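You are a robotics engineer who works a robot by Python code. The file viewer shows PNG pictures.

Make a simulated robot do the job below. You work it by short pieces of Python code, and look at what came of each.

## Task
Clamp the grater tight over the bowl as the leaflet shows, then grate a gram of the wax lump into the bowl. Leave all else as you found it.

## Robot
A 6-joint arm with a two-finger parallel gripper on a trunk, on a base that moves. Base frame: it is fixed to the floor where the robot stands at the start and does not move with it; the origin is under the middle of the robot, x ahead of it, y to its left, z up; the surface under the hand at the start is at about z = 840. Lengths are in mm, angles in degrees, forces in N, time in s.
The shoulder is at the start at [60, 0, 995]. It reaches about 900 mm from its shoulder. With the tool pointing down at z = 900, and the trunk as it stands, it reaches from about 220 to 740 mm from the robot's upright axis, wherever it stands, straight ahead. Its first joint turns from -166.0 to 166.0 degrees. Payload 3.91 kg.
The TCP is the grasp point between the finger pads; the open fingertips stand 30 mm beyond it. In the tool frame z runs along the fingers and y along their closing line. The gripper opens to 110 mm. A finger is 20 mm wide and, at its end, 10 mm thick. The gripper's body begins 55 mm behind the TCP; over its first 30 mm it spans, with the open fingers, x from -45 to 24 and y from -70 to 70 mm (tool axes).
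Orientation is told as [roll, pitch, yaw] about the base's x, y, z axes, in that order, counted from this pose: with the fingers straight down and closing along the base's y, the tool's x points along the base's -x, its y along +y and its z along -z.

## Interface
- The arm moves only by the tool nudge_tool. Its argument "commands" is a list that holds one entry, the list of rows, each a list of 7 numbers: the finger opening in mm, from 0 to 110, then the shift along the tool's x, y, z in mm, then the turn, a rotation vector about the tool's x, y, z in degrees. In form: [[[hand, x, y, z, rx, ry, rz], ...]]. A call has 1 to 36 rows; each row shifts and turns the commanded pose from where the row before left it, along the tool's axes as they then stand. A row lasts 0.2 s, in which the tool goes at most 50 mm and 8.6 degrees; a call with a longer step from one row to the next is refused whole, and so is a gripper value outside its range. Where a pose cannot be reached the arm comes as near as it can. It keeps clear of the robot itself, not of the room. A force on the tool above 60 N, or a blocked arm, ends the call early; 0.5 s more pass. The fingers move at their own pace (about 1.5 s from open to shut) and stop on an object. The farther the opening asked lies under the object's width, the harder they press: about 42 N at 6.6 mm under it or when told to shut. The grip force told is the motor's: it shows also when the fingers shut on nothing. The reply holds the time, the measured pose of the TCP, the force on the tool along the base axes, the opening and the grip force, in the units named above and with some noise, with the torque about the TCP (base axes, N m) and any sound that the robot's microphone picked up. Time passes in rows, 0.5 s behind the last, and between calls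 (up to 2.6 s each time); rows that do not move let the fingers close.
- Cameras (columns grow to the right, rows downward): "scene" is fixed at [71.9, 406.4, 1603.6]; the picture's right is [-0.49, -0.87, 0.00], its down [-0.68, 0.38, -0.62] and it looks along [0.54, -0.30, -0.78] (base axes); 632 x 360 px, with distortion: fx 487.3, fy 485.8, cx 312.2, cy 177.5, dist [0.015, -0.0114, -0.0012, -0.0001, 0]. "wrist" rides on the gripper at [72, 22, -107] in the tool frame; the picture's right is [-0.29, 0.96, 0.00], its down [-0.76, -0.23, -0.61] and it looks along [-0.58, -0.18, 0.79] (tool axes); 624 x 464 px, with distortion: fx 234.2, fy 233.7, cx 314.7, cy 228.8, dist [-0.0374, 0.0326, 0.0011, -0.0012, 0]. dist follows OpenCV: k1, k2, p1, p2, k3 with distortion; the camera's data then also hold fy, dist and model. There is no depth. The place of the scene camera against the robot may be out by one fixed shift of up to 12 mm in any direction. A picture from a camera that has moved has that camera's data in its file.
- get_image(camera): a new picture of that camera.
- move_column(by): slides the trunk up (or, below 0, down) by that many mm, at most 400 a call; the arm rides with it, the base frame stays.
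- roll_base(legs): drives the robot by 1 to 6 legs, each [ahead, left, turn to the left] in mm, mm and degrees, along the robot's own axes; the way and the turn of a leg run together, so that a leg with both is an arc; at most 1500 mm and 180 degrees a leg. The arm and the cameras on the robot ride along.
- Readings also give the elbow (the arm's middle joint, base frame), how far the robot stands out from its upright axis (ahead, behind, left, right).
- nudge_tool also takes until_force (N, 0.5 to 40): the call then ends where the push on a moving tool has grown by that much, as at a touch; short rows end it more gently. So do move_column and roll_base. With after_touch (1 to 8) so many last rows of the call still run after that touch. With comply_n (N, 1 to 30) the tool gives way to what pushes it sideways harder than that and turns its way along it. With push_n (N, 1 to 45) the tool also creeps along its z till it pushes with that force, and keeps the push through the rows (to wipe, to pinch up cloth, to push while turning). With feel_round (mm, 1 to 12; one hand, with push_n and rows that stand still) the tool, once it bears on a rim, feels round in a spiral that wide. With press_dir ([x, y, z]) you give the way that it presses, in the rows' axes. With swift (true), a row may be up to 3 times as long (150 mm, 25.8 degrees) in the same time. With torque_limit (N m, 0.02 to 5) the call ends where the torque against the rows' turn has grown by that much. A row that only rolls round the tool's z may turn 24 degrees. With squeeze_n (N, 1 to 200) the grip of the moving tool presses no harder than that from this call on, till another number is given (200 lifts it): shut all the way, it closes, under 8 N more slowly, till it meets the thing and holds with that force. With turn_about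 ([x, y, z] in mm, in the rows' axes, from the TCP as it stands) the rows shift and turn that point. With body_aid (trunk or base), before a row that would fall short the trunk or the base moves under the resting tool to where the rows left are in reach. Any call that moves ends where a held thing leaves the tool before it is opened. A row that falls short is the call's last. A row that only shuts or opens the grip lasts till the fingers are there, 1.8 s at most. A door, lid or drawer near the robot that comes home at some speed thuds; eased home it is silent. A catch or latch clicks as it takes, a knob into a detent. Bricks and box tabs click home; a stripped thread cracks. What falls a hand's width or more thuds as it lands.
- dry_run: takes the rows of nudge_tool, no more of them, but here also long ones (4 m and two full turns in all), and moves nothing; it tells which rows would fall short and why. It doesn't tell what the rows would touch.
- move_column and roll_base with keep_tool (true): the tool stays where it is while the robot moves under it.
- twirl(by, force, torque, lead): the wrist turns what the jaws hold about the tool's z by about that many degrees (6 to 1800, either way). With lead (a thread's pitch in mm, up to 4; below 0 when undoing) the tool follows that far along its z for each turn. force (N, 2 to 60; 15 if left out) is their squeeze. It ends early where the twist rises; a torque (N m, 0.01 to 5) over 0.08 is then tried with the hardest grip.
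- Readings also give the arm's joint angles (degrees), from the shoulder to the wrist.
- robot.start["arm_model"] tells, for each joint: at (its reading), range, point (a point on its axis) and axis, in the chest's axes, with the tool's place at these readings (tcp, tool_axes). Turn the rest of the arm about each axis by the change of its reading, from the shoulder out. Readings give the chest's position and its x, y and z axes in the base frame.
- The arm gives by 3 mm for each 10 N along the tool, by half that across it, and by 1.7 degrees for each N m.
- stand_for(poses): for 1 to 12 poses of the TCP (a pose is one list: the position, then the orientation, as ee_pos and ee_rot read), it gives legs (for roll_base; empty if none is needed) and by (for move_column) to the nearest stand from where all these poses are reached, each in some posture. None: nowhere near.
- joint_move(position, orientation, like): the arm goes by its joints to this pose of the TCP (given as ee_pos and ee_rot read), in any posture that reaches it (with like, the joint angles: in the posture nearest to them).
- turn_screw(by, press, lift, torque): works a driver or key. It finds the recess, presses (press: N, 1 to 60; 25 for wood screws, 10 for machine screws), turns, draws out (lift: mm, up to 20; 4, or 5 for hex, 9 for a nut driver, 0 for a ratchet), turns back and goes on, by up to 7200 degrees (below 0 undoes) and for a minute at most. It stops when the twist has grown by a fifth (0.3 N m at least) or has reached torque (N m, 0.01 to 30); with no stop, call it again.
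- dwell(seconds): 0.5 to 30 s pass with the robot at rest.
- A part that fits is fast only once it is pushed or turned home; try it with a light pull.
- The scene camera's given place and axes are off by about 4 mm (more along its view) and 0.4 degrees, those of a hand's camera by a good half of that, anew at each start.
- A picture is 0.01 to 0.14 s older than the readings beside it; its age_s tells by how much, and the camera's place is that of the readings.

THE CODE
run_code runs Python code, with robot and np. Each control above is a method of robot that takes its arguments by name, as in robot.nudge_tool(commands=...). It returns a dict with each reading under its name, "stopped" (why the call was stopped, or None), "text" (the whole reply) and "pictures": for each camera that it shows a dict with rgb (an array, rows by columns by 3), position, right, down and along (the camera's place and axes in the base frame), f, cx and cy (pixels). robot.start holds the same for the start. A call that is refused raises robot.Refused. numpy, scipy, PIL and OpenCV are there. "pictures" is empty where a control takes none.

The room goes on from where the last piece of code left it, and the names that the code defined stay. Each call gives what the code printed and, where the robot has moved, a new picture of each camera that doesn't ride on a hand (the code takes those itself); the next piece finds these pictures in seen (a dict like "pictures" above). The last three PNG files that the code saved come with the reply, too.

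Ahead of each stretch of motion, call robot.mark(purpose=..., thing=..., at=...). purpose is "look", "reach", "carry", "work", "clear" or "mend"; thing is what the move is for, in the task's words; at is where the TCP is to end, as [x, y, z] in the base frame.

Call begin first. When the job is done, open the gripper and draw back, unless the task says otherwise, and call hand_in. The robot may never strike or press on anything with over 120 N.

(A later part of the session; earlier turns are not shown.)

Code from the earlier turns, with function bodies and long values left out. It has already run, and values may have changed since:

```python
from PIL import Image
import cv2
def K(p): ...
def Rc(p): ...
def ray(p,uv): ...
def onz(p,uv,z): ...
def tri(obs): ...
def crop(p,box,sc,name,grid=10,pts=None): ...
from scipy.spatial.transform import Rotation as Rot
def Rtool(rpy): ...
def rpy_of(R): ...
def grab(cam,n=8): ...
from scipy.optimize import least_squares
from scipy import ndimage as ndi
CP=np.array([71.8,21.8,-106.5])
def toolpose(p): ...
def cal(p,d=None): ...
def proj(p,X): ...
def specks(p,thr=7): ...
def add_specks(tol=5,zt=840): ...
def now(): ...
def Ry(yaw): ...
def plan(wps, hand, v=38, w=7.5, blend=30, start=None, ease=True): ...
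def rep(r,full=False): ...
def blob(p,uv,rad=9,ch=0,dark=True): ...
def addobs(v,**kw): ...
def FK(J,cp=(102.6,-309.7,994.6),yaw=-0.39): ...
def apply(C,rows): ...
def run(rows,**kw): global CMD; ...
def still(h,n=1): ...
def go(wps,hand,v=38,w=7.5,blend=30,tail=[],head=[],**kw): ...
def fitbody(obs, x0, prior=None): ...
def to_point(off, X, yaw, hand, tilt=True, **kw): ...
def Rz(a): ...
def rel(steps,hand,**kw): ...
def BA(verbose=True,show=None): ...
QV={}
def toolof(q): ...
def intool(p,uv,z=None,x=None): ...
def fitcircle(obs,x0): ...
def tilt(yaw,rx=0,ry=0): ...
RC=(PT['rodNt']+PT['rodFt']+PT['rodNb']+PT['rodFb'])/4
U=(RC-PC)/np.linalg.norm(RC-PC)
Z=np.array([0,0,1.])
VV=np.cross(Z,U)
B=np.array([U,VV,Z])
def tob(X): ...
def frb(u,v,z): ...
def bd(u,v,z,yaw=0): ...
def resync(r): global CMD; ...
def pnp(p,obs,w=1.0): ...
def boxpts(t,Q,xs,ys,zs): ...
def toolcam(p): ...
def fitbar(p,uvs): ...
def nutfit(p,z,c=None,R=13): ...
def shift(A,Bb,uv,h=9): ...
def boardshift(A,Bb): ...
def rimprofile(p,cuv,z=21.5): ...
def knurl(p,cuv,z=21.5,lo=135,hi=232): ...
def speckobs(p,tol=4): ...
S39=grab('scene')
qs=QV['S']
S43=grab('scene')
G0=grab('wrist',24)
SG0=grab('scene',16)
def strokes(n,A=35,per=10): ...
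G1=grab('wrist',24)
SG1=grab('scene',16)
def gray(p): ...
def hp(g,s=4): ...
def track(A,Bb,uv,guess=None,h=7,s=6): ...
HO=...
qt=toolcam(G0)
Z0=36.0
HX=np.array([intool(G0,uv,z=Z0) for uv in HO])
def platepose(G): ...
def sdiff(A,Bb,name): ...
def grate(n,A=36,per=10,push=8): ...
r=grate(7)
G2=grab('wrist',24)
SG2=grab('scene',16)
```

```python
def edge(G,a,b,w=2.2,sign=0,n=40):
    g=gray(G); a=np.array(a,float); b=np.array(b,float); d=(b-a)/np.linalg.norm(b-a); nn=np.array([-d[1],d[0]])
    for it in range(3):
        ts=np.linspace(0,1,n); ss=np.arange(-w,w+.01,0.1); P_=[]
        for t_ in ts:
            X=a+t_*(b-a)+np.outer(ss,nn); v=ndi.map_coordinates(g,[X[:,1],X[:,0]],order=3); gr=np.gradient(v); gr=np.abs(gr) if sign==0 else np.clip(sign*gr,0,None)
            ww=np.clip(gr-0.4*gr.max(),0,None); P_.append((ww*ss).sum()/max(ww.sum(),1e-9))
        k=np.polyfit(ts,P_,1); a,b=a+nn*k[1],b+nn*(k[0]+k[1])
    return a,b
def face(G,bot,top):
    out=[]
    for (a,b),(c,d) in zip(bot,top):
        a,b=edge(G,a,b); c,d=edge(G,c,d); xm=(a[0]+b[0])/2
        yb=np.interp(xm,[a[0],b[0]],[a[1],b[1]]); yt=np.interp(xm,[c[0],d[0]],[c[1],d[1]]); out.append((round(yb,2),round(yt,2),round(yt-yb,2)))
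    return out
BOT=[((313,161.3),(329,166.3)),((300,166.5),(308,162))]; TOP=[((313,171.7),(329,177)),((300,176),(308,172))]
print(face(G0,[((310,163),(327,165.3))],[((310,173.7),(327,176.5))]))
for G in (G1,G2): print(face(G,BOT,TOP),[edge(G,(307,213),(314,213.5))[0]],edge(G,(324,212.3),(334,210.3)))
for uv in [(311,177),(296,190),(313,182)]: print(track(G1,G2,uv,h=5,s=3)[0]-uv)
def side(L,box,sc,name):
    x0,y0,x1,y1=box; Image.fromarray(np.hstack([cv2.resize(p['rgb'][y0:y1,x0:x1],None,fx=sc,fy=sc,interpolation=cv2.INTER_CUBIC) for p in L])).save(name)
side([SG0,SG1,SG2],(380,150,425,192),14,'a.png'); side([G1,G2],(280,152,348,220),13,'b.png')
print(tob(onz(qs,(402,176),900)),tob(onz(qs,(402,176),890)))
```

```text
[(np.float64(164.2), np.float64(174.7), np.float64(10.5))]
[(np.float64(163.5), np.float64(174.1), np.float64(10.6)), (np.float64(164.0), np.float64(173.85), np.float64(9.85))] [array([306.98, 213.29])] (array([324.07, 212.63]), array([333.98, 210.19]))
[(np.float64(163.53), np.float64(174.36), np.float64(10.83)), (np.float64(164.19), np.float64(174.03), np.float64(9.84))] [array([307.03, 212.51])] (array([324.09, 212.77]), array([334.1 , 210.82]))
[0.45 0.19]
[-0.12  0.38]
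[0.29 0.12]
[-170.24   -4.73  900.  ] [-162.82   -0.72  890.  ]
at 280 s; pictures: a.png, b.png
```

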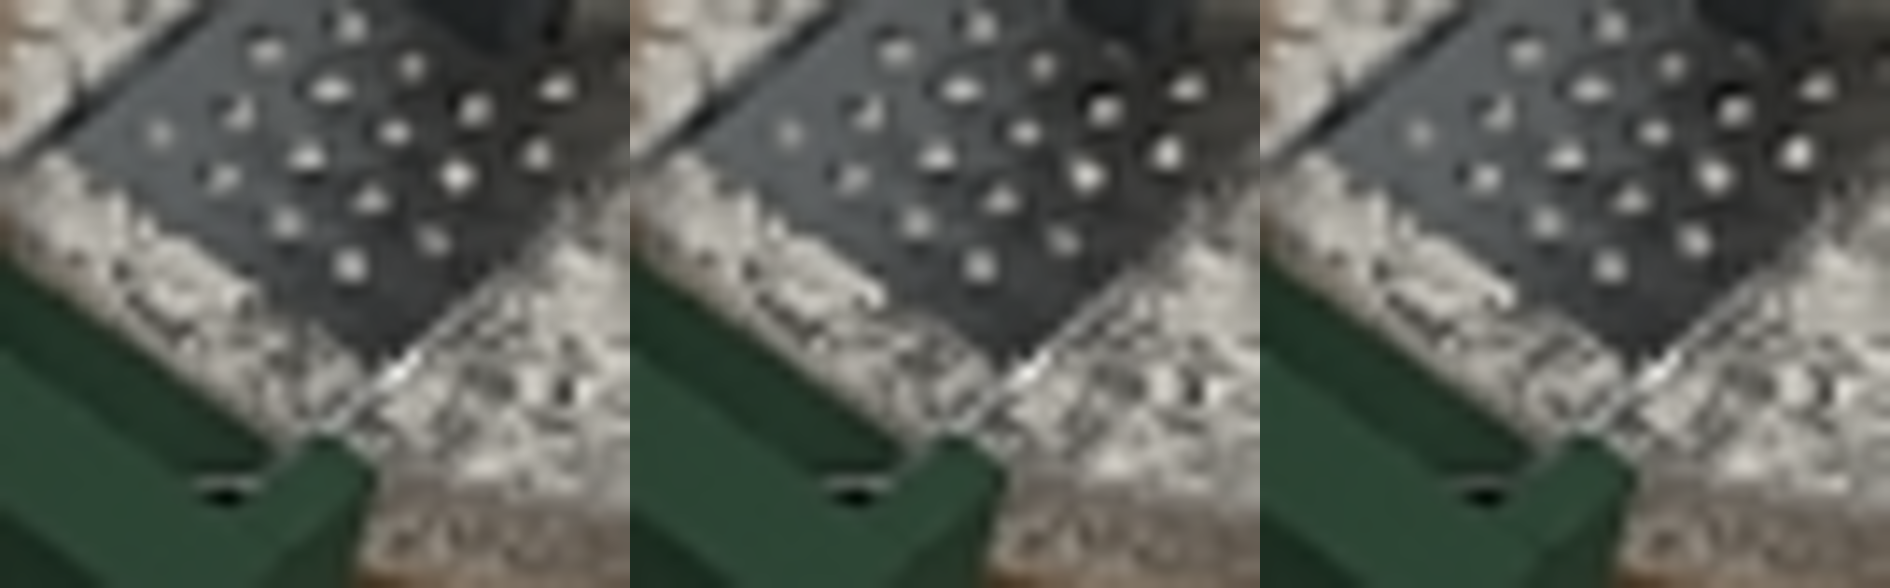

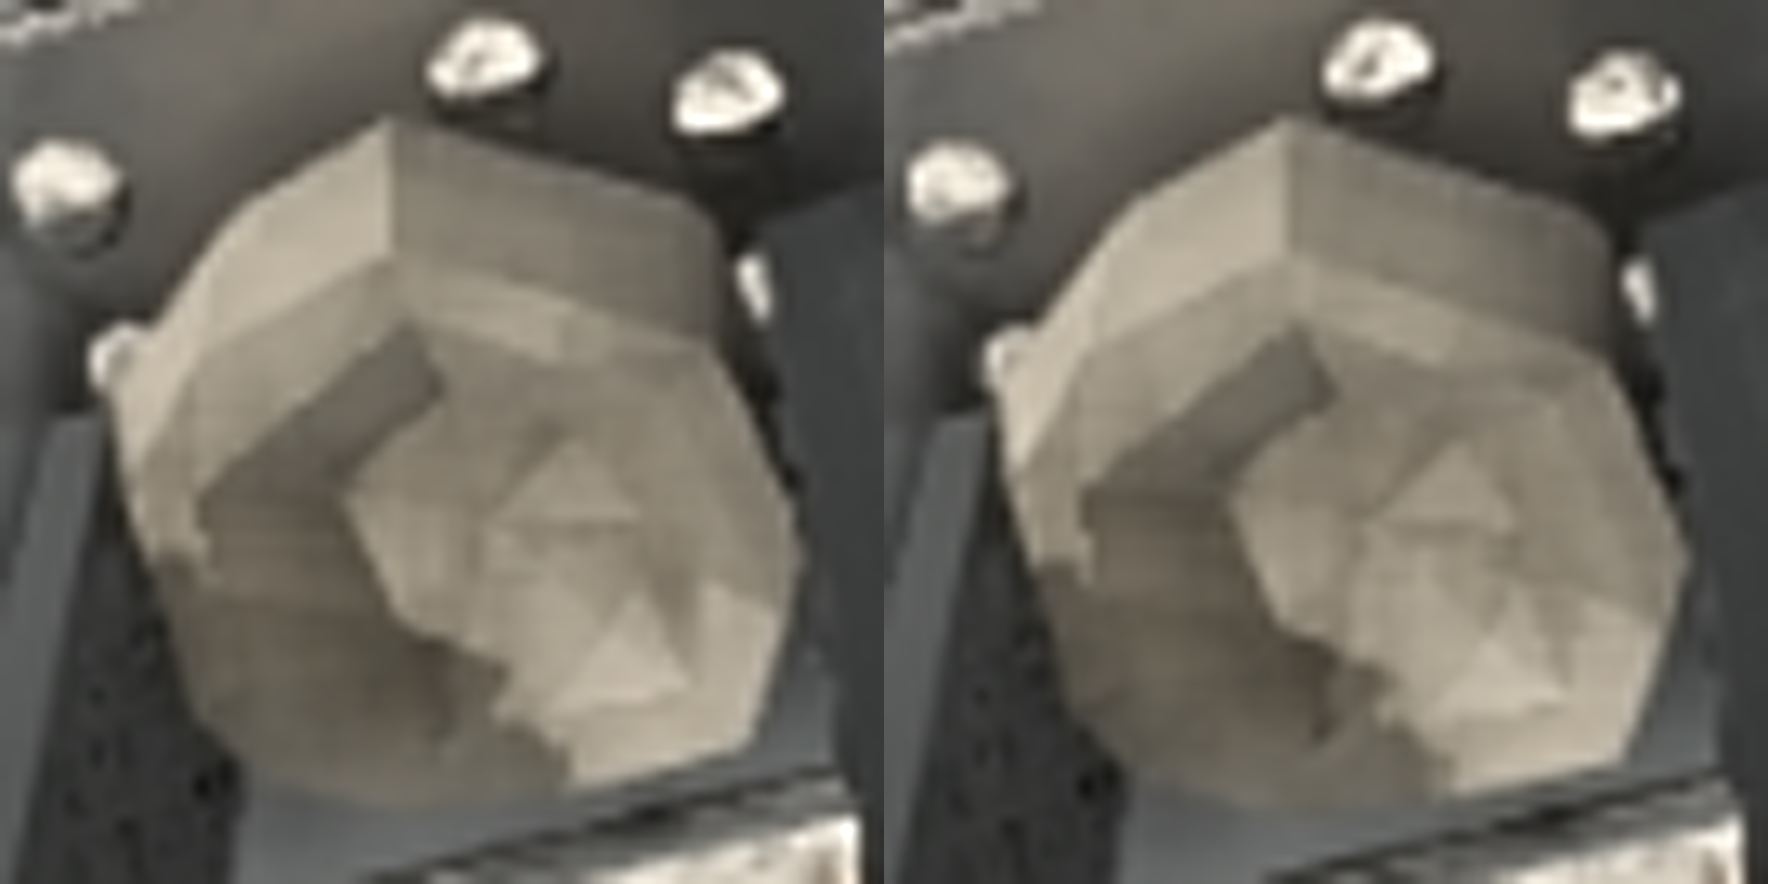

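```python
def lk(A,Bb,mask):
    a=ndi.gaussian_filter(gray(A),0.8); b=ndi.gaussian_filter(gray(Bb),0.8); m=(a+b)/2; gy,gx=np.gradient(m)
    J=np.c_[-gx[mask],-gy[mask],m[mask],np.ones(mask.sum())]; y=(b-a)[mask]; x=np.linalg.lstsq(J,y,rcond=None)[0]
    return x[:2],np.sqrt(np.diag(np.linalg.inv(J.T@J)))[:2]*(y-J@x).std()*2.5
def poly(pts,shape=(360,632)):
    m=np.zeros(shape,np.uint8); cv2.fillPoly(m,[np.int32(pts)],1); return m>0
mp=poly([(414,176),(440,153),(451,153),(453,172),(443,182),(415,183)])|poly([(382,151),(398,136),(403,138),(384,155)])
mr=poly([(461,140),(470,140),(470,170),(459,175)])|poly([(371,135),(390,118),(394,124),(378,152),(371,152)])
mg=poly([(352,165),(392,190),(392,226),(352,205)])
np.set_printoptions(precision=3)
for A,Bb in ((S43,SG0),(SG0,SG1),(SG1,SG2),(SG0,SG2)): print('pile',*lk(A,Bb,mp),'rim',*lk(A,Bb,mr),'green',*lk(A,Bb,mg))
X=frb(-120,-30,895); print('1mm up',proj(qs,X+Z)-proj(qs,X),'u',proj(qs,X+U)-proj(qs,X),'v',proj(qs,X+VV)-proj(qs,X))
np.set_printoptions(precision=2)
side([S39,S43,SG2],(380,150,425,192),14,'a.png')
def wdiff(A,Bb,name):
    a=gray(A); b=gray(Bb); m=poly([(225,140),(240,90),(300,62),(360,85),(372,108),(230,152)],a.shape)
    M=np.eye(3,dtype=np.float32); _,M=cv2.findTransformECC(ndi.gaussian_filter(a,1.5),ndi.gaussian_filter(b,1.5),M,cv2.MOTION_HOMOGRAPHY,(3,200,1e-7),m.astype(np.uint8),1)
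    bw=cv2.warpPerspective(b,M,(624,464),flags=cv2.INTER_CUBIC|cv2.WARP_INVERSE_MAP); d=np.clip(128+3*ndi.gaussian_filter(bw-a,0.7),0,255).astype(np.uint8)
    crop({'rgb':np.dstack([d]*3)},(200,45,420,245),6,name)
wdiff(G1,G2,'b.png')
```

```text
pile [-0.001 -0.003] [0.006 0.005] rim [ 0.003 -0.   ] [0.004 0.006] green [ 0.004 -0.017] [0.01  0.011]
pile [-0.017 -0.005] [0.02  0.019] rim [-0.013  0.006] [0.003 0.005] green [-0.017 -0.007] [0.005 0.006]
pile [ 0.027 -0.023] [0.021 0.02 ] rim [ 0.006 -0.001] [0.003 0.005] green [ 0.007 -0.01 ] [0.007 0.007]
pile [ 0.01  -0.029] [0.028 0.027] rim [-0.007  0.006] [0.003 0.005] green [-0.011 -0.018] [0.008 0.009]
1mm up [[ 0.098 -0.337]] u [[ 0.316 -0.289]] v [[-0.432 -0.285]]
at 280 s; pictures: a.png, b.png
```

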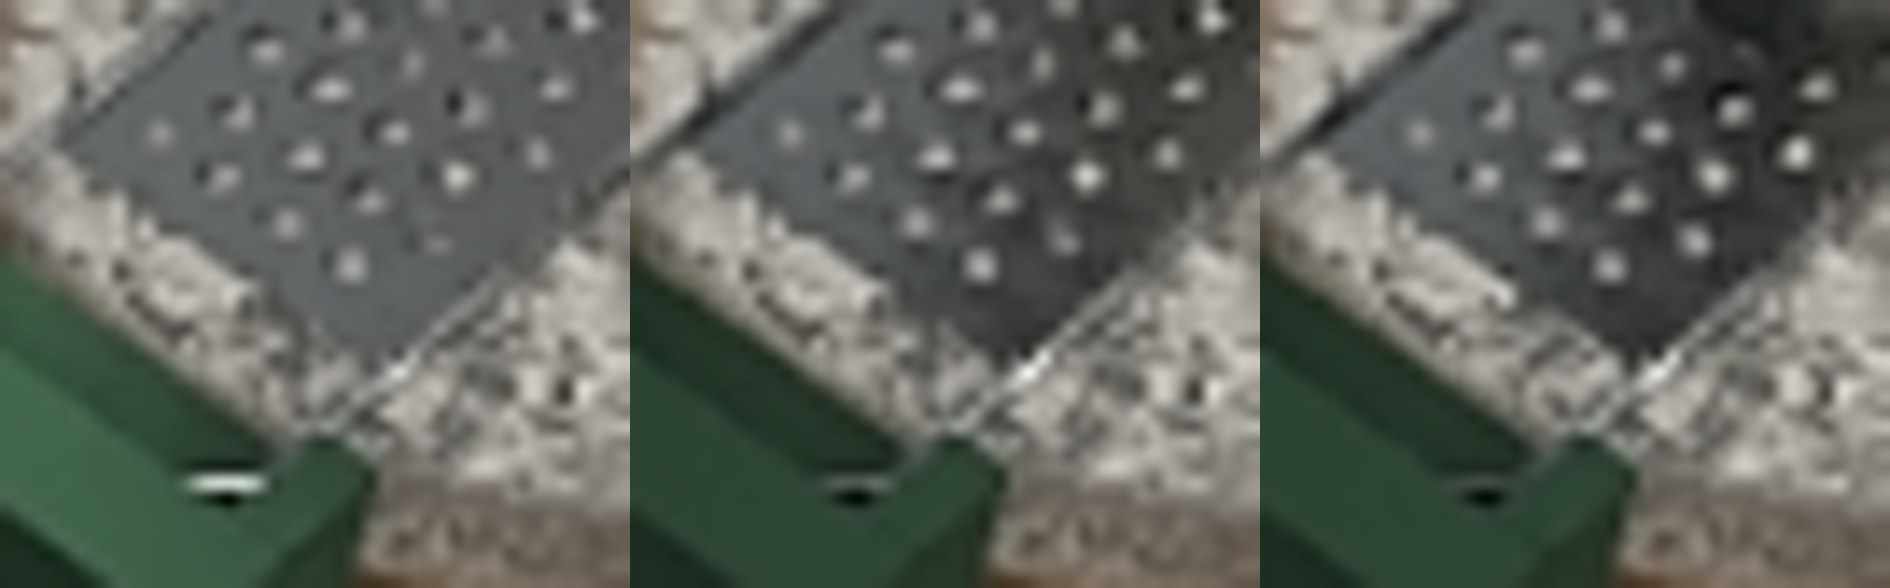

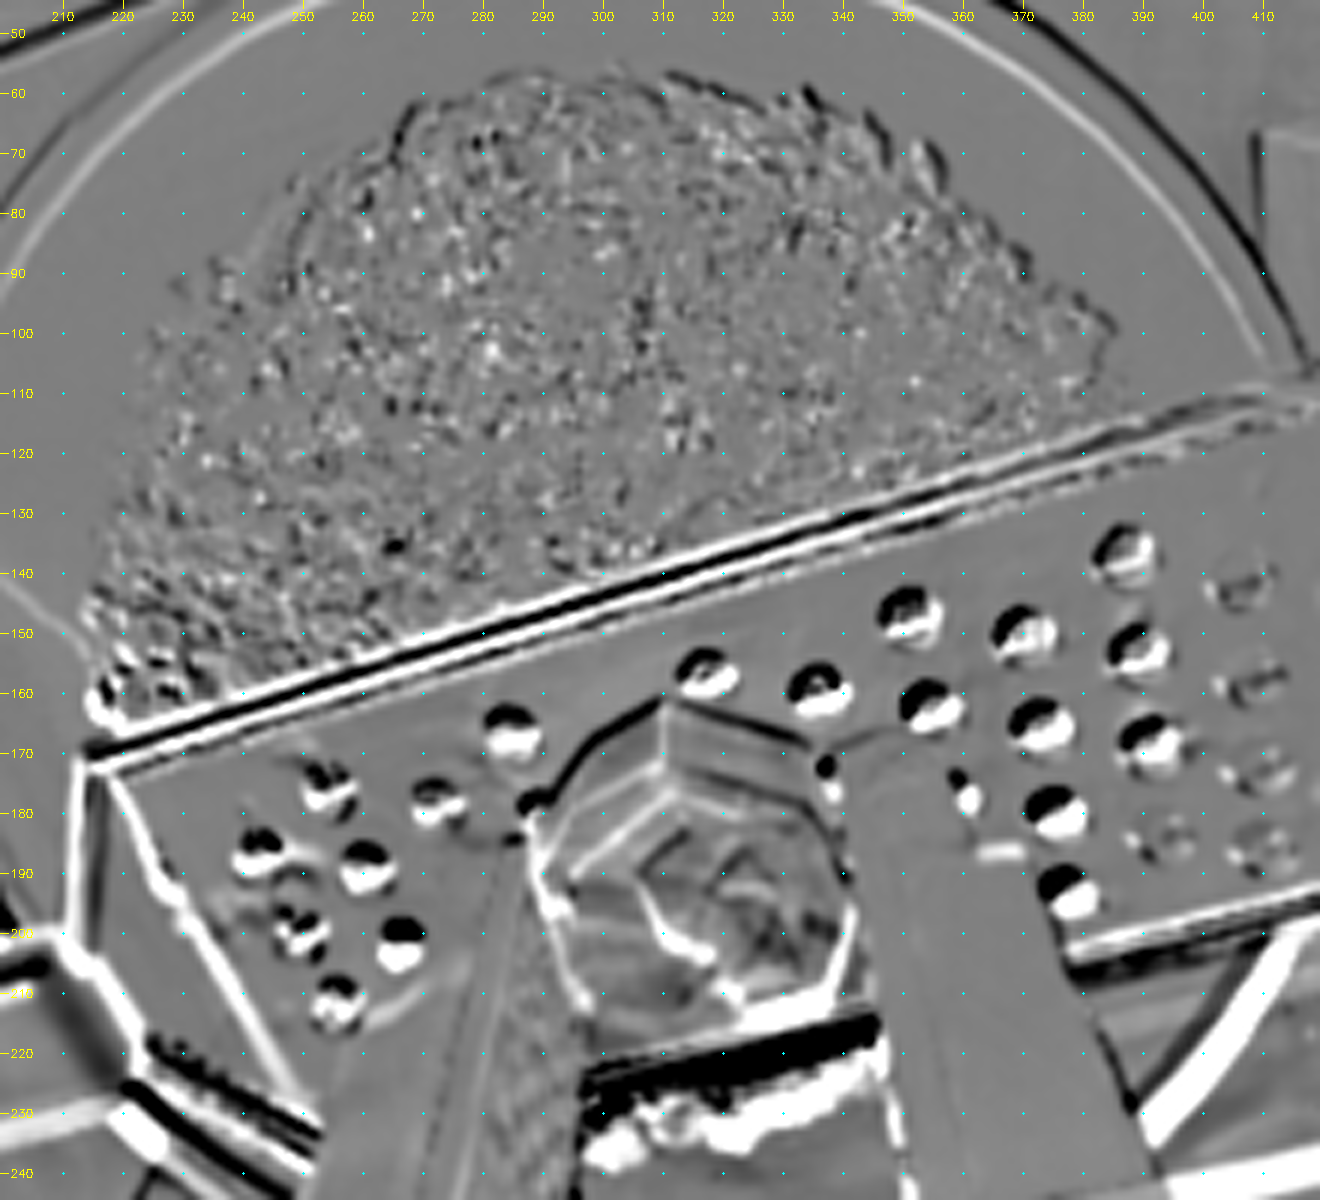

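```python
p,Q=now(); CMD=(np.array([p[0],p[1]+1.5,977.0]),Rtool([-0.2,-0.15,15.25])); GR=(CMD[0].copy(),CMD[1].copy())
LOOK=(frb(-112,0,993),tilt(15.3,0,-38))
rows=plan([(CMD[0]+[0,0,14],tilt(15.3,0,-4)),LOOK],10,w=6,v=10,blend=4,start=CMD)
d=robot.dry_run(commands=[rows]); print(d['text'], tob(LOOK[0]+LOOK[1]@CP))
if 'row' not in str(d.get('would fall short')):
    robot.mark(purpose='look',thing='wax shavings in the bowl',at=[float(x) for x in LOOK[0]])
    r=run(rows)
    L0=grab('wrist',24); SL0=grab('scene',16); crop(L0,(0,0,624,464),2,'w.png',50); crop(L0,(170,20,420,170),7,'a.png'); sdiff(S39,SL0,'b.png')
```

```text
every row is in reach [-134.58 -122.01 1032.72]
t 281.8 pose [497.03 -72.22 994.35] [ -0.04 -38.12  15.41] F [0.2, -0.1, 0.6] M [0.02, -0.01, 0.02] open 29.9 grip 42.2 stop None J [-44.3, 8.9, 0.0, 113.0, -37.6, 28.9, 57.2] {"joints allow a turn about the tool's z of": [110.0, -230.0]}
   minus cmd [-1.93 -1.26  1.35] [-0.   -0.12  0.08]
at 282 s; pictures: scene, w.png, a.png, b.png
```

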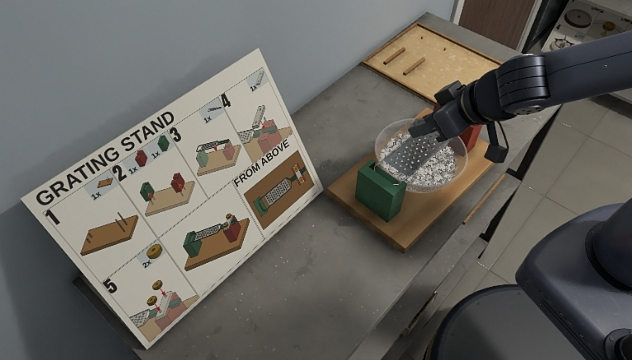

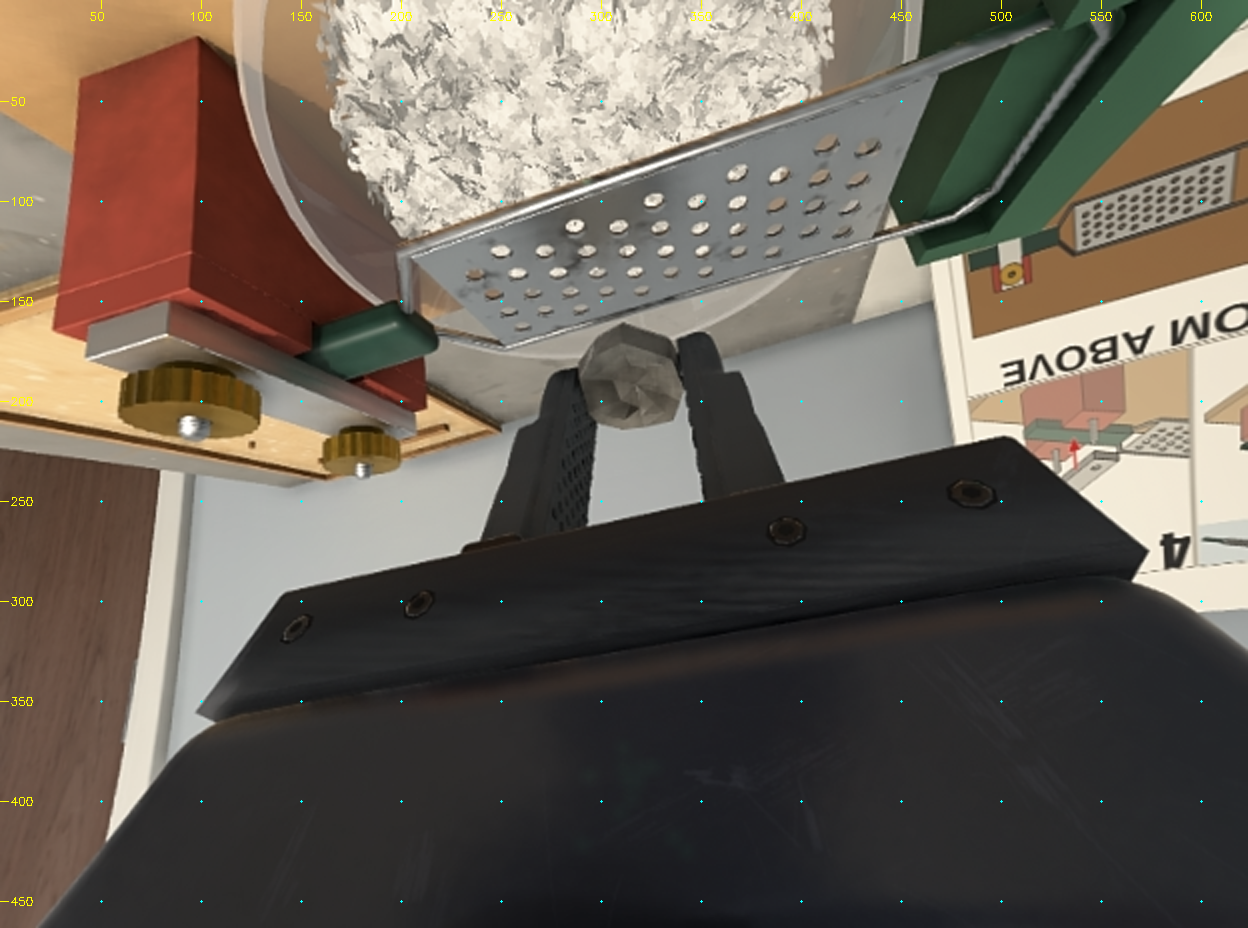

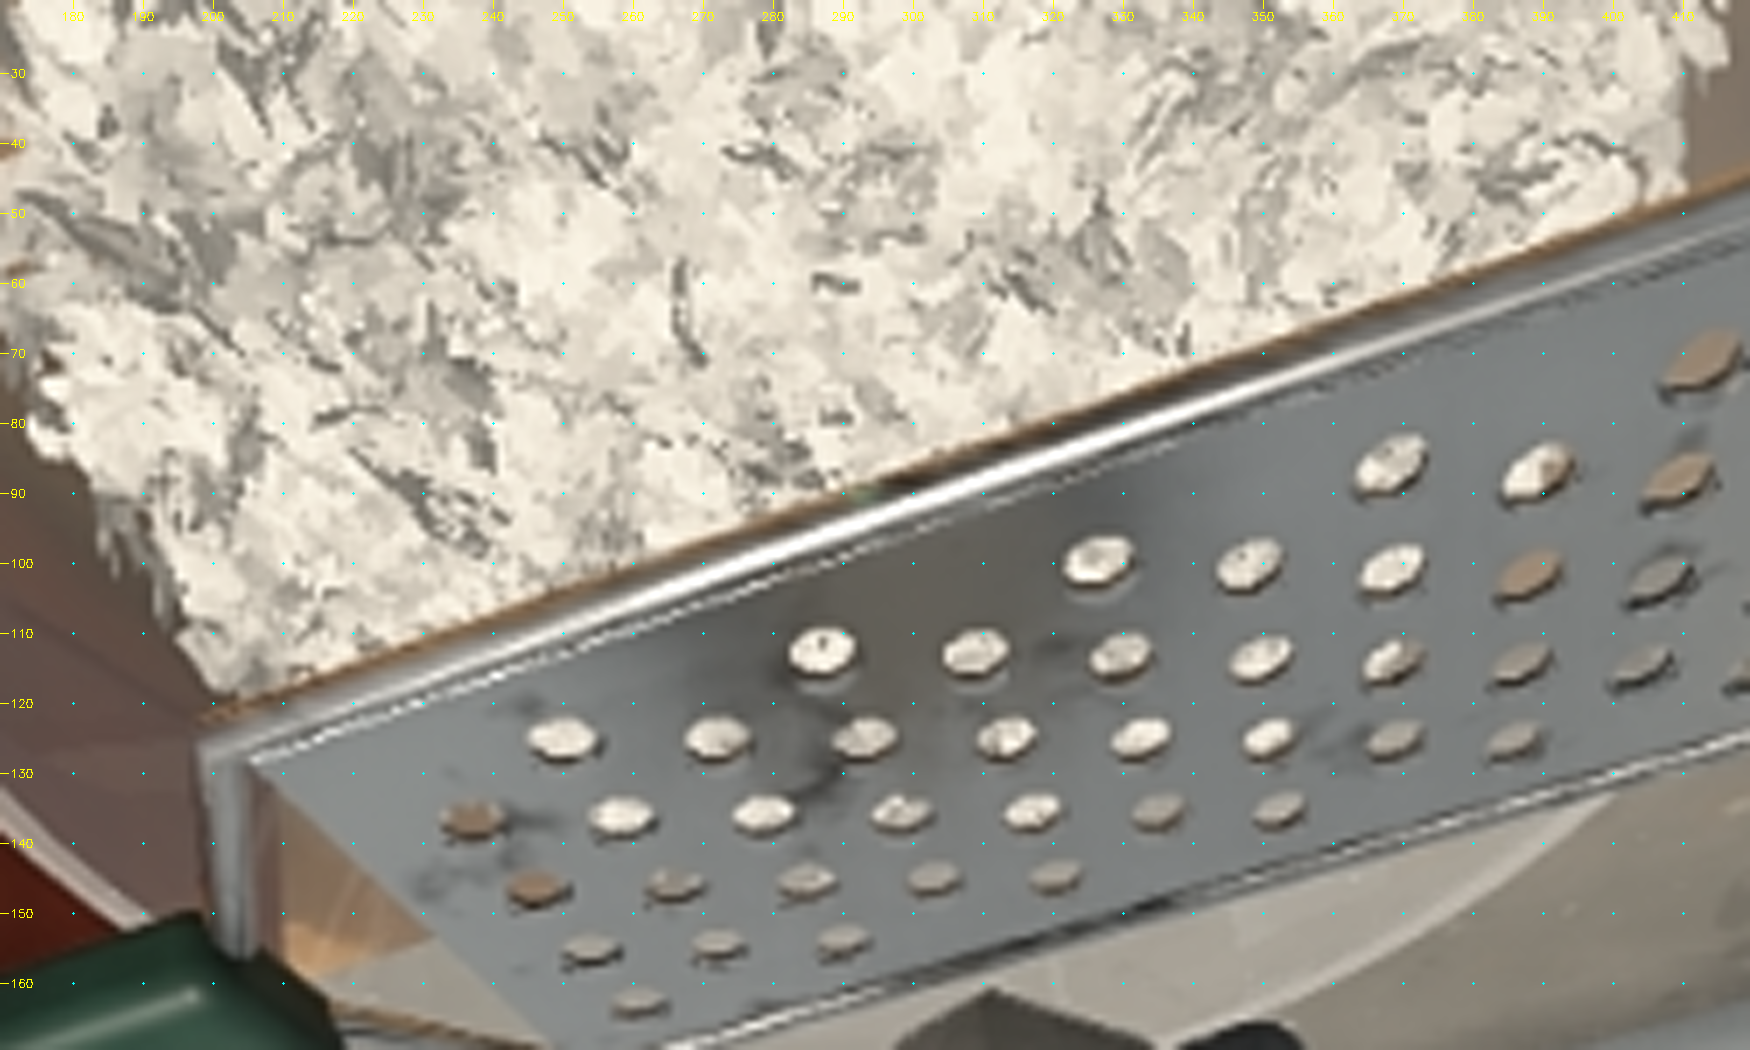

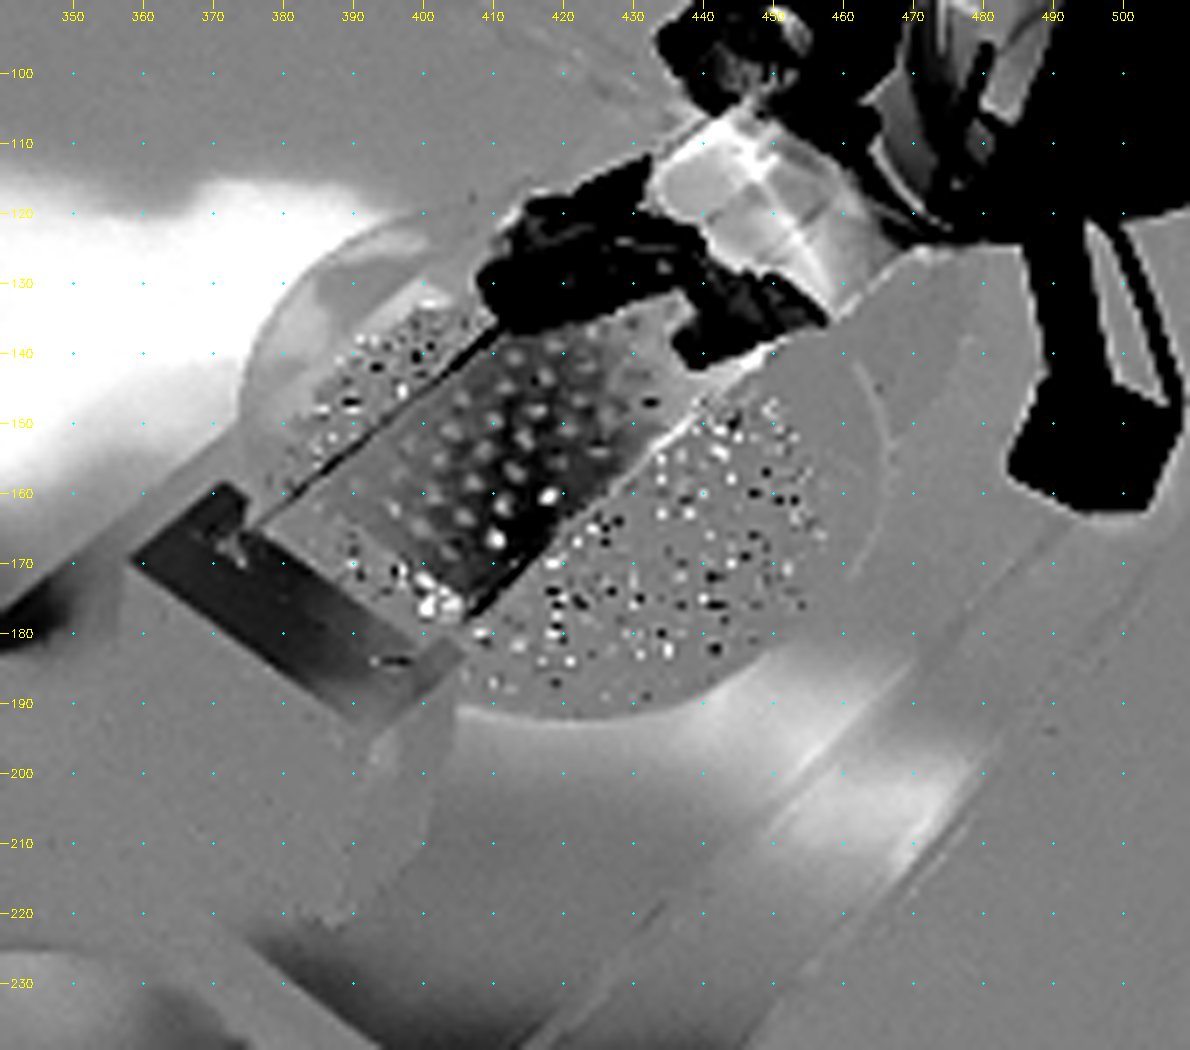

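```python
def enh(p,lo=130,hi=250):
    q=dict(p); q['rgb']=(np.clip((p['rgb'].astype(float)-lo)/(hi-lo),0,1)**1.6*255).astype(np.uint8); return q
crop(enh(L0),(200,30,320,110),15,'a.png'); crop(enh(L0),(300,10,420,90),15,'b.png')
def ortho(q,z=898,sc=10,ur=(-190,-60),vr=(-28,22)):
    uu,vv=np.meshgrid(np.arange(ur[1],ur[0],-1/sc),np.arange(vr[0],vr[1],1/sc)); X=RC+np.c_[uu.ravel(),vv.ravel(),np.full(uu.size,z)]@B
    uv=proj(q,X).reshape(*uu.shape,2).astype(np.float32); return cv2.remap(q['rgb'],uv[...,0],uv[...,1],cv2.INTER_CUBIC)
best=[]
for z in range(885,915,2):
    a=ortho(QV['W0'],z,2,(-160,-80),(-40,-5)).mean(2); b=ortho(cal(L0),z,2,(-160,-80),(-40,-5)).mean(2); best.append((z,round(np.corrcoef(hp(a,6).ravel(),hp(b,6).ravel())[0,1],2)))
print(best); zp=max(best,key=lambda x:x[1])[0]
Image.fromarray(np.vstack([ortho(QV['W0'],zp,12),ortho(cal(L0),zp,12)])).save('c.png')
```

```text
[(885, np.float64(0.24)), (887, np.float64(0.26)), (889, np.float64(0.27)), (891, np.float64(0.25)), (893, np.float64(0.23)), (895, np.float64(0.19)), (897, np.float64(0.13)), (899, np.float64(0.09)), (901, np.float64(0.06)), (903, np.float64(0.05)), (905, np.float64(0.05)), (907, np.float64(0.03)), (909, np.float64(0.02)), (911, np.float64(0.01)), (913, np.float64(0.01))]
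at 282 s; pictures: a.png, b.png, c.png
```

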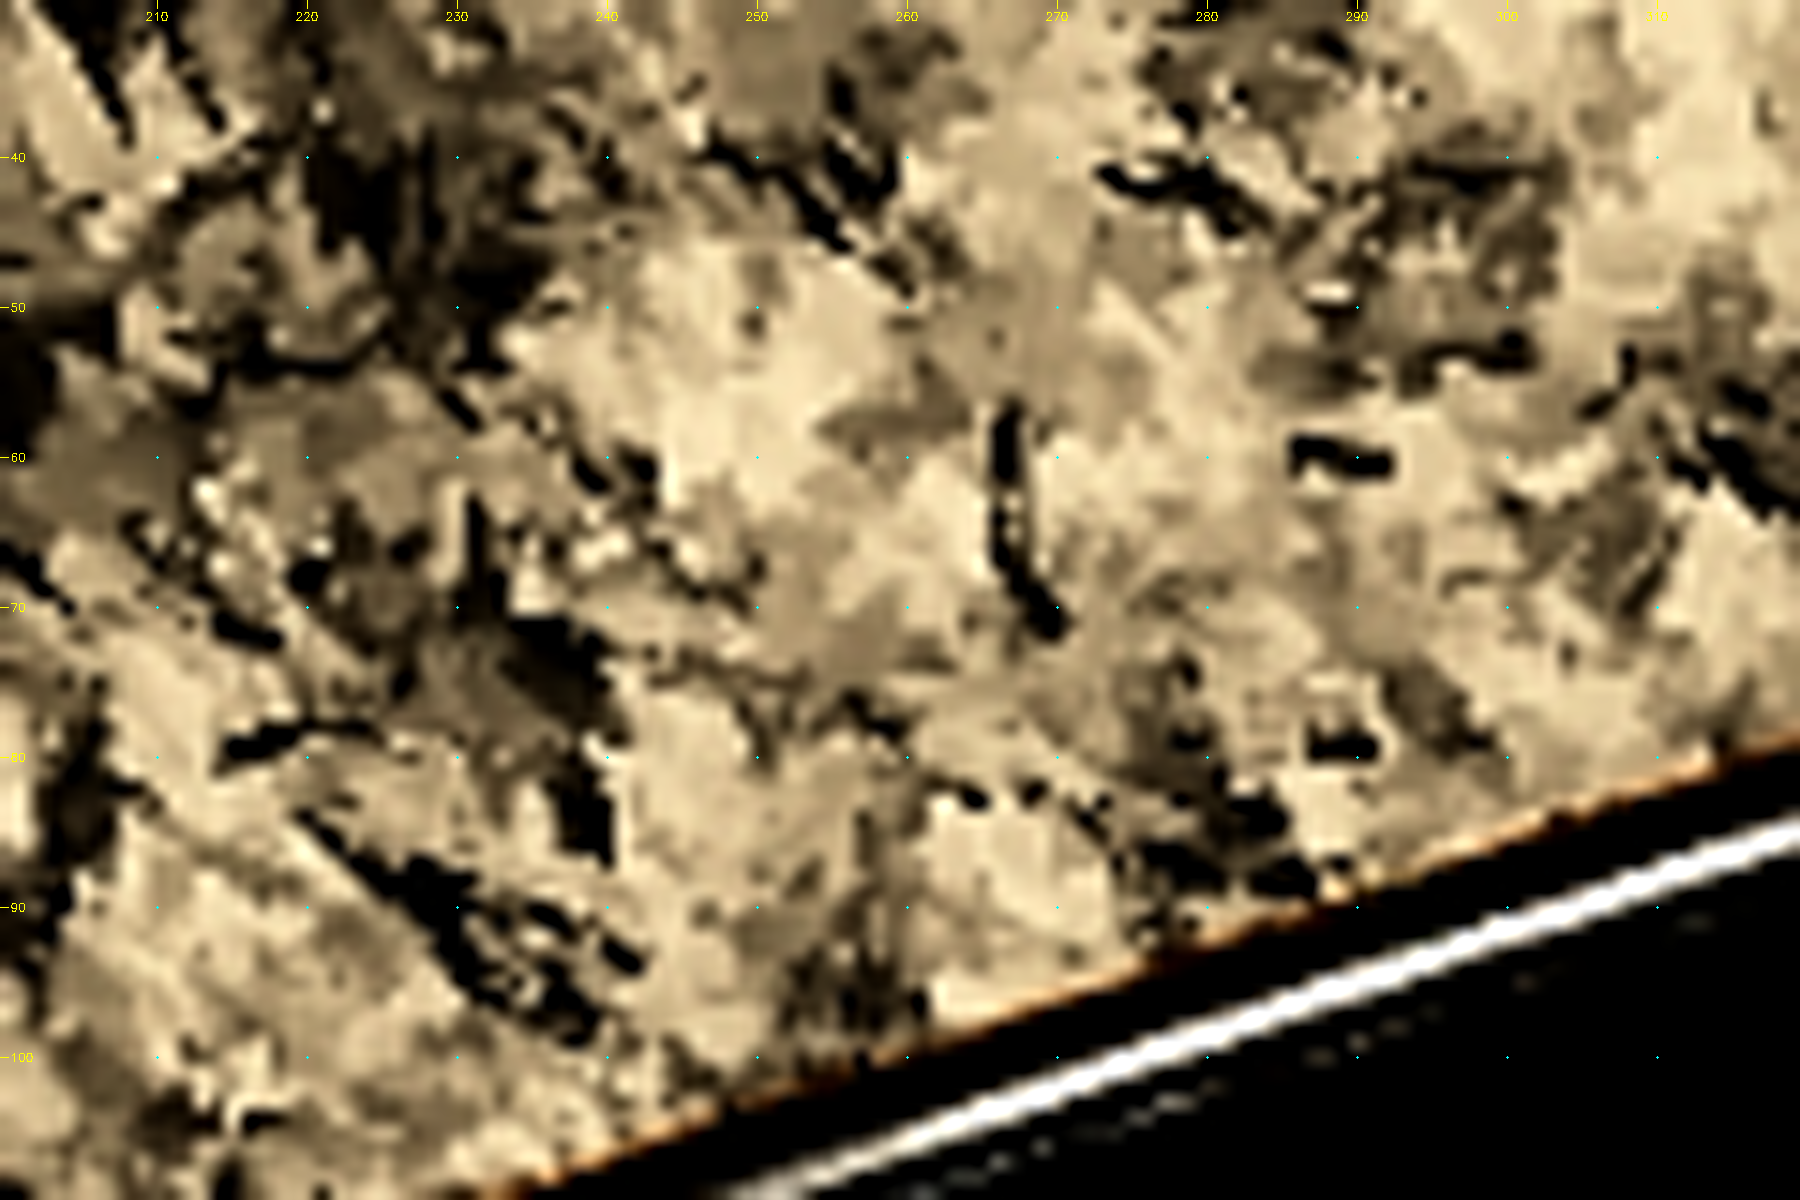

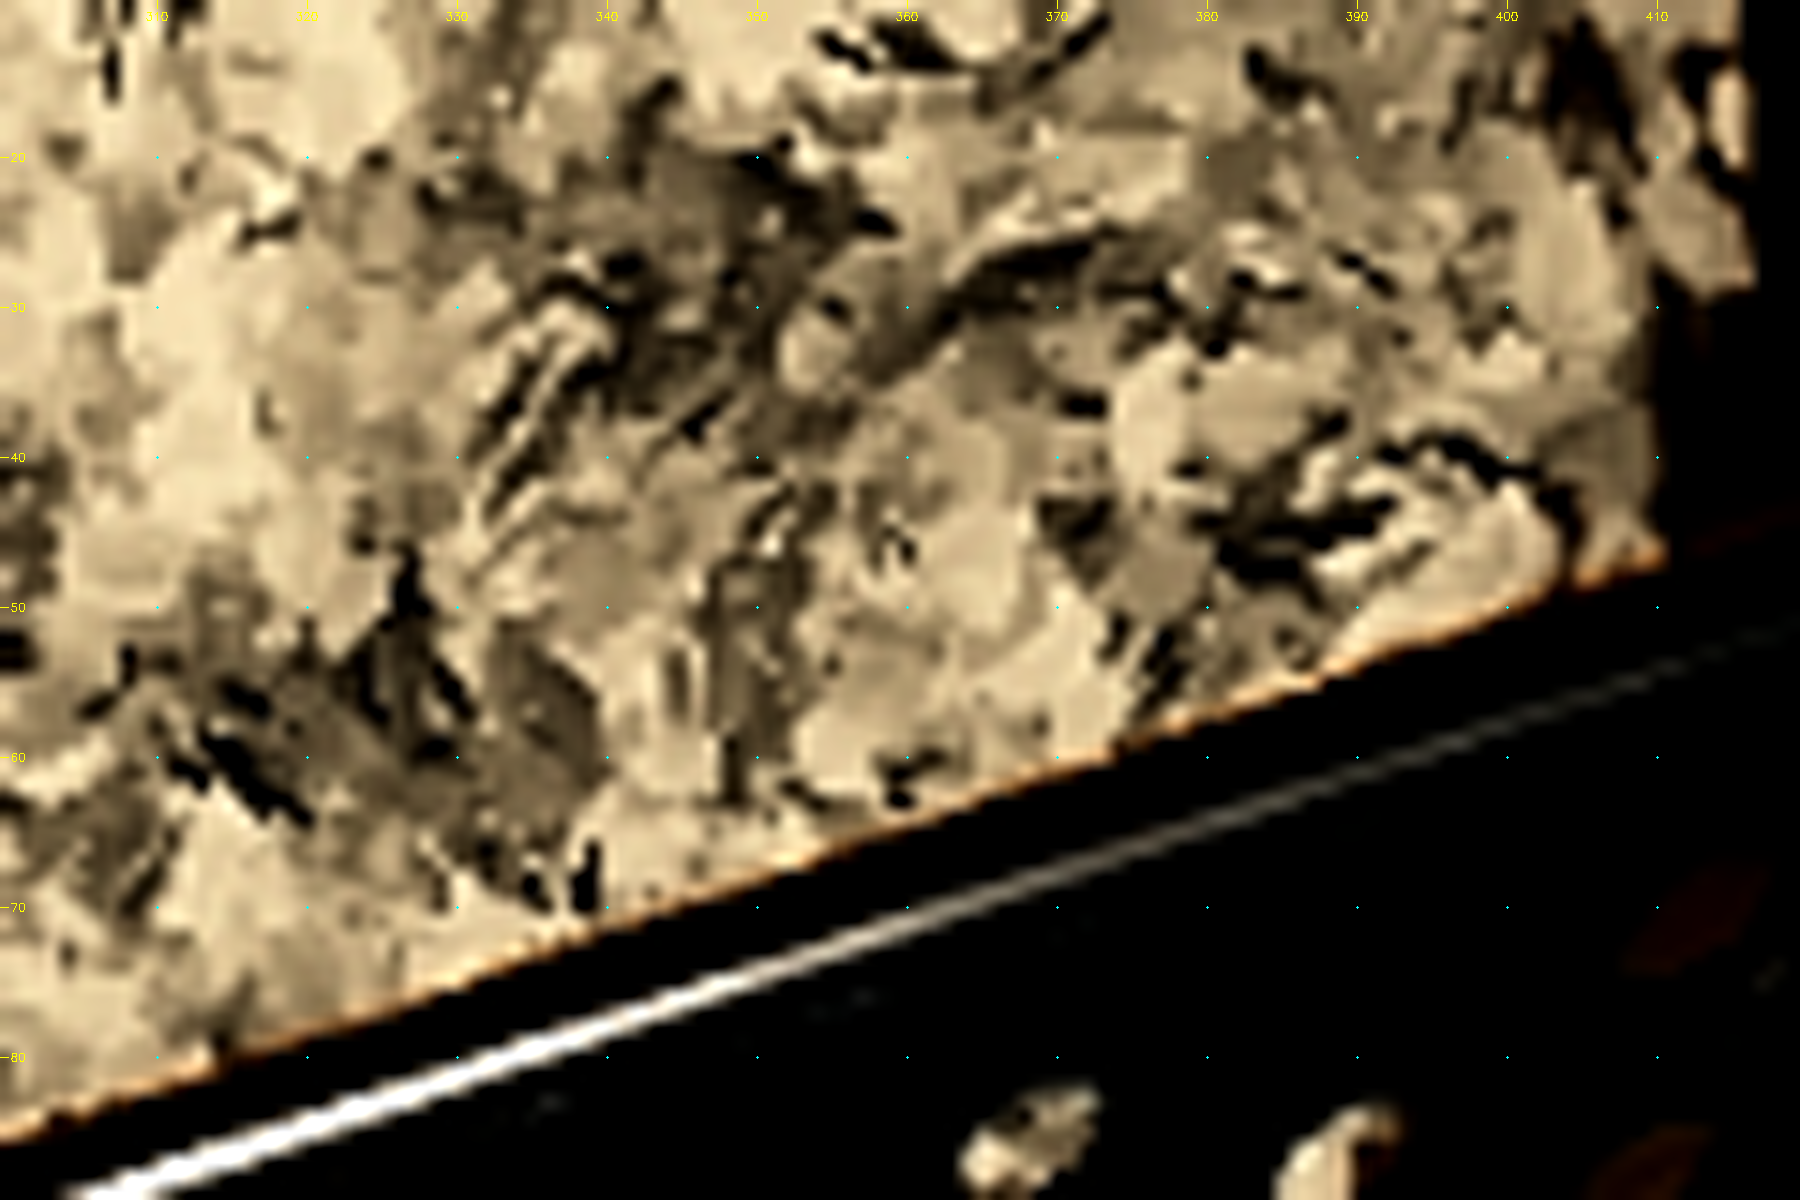

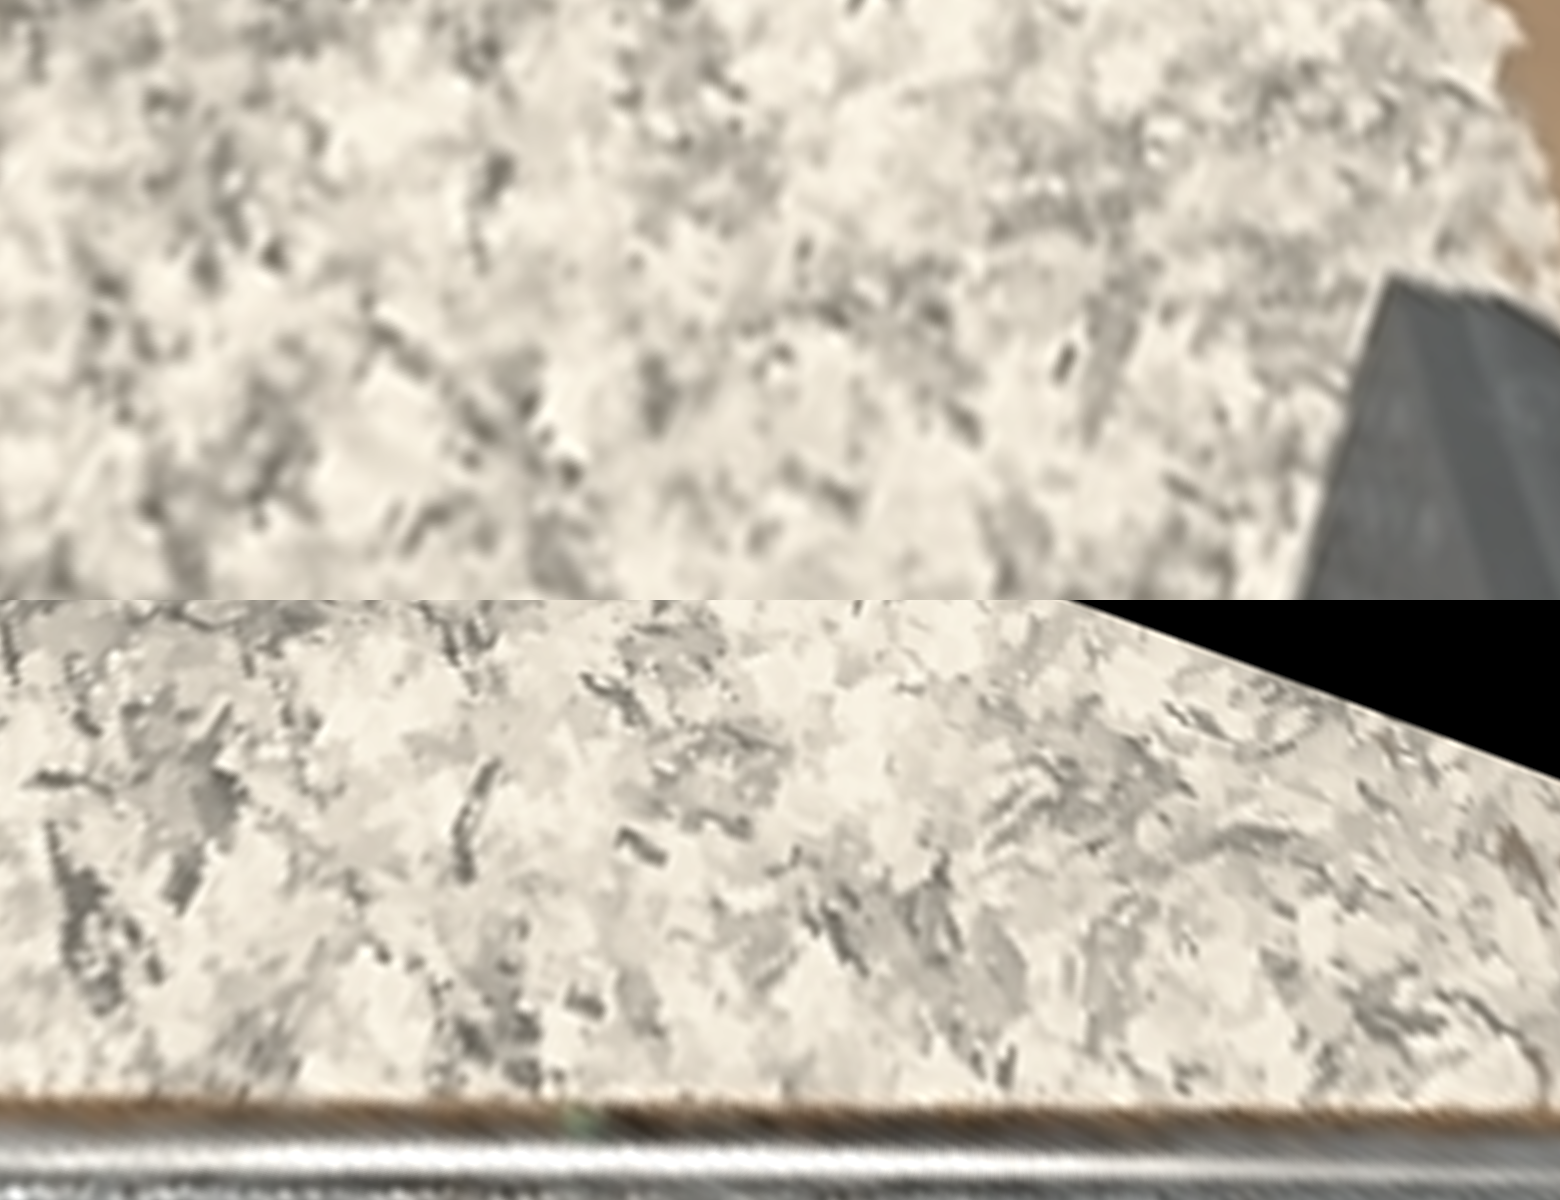

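```python
from PIL import Image
S=grab('scene',24); W=grab('wrist',24)
Image.fromarray(S['rgb']).resize((1264,720),Image.LANCZOS).save('s.png')
Image.fromarray(W['rgb']).resize((1248,928),Image.LANCZOS).save('w.png')
crop(S,(340,90,510,240),7,'c.png')
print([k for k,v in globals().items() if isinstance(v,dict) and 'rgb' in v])
```

```text
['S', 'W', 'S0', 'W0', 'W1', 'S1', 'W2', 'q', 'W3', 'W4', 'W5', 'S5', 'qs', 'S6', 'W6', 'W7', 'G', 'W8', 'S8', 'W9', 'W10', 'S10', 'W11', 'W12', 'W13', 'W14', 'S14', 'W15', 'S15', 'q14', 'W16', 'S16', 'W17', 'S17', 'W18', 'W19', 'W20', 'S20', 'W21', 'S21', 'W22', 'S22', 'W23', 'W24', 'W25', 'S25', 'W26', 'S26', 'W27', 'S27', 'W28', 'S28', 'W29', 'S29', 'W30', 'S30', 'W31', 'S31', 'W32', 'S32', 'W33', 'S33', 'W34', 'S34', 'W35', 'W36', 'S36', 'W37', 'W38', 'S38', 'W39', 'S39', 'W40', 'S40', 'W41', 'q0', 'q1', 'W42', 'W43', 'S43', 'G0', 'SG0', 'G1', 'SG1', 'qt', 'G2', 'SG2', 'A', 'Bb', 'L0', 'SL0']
at 282 s; pictures: s.png, w.png, c.png
```

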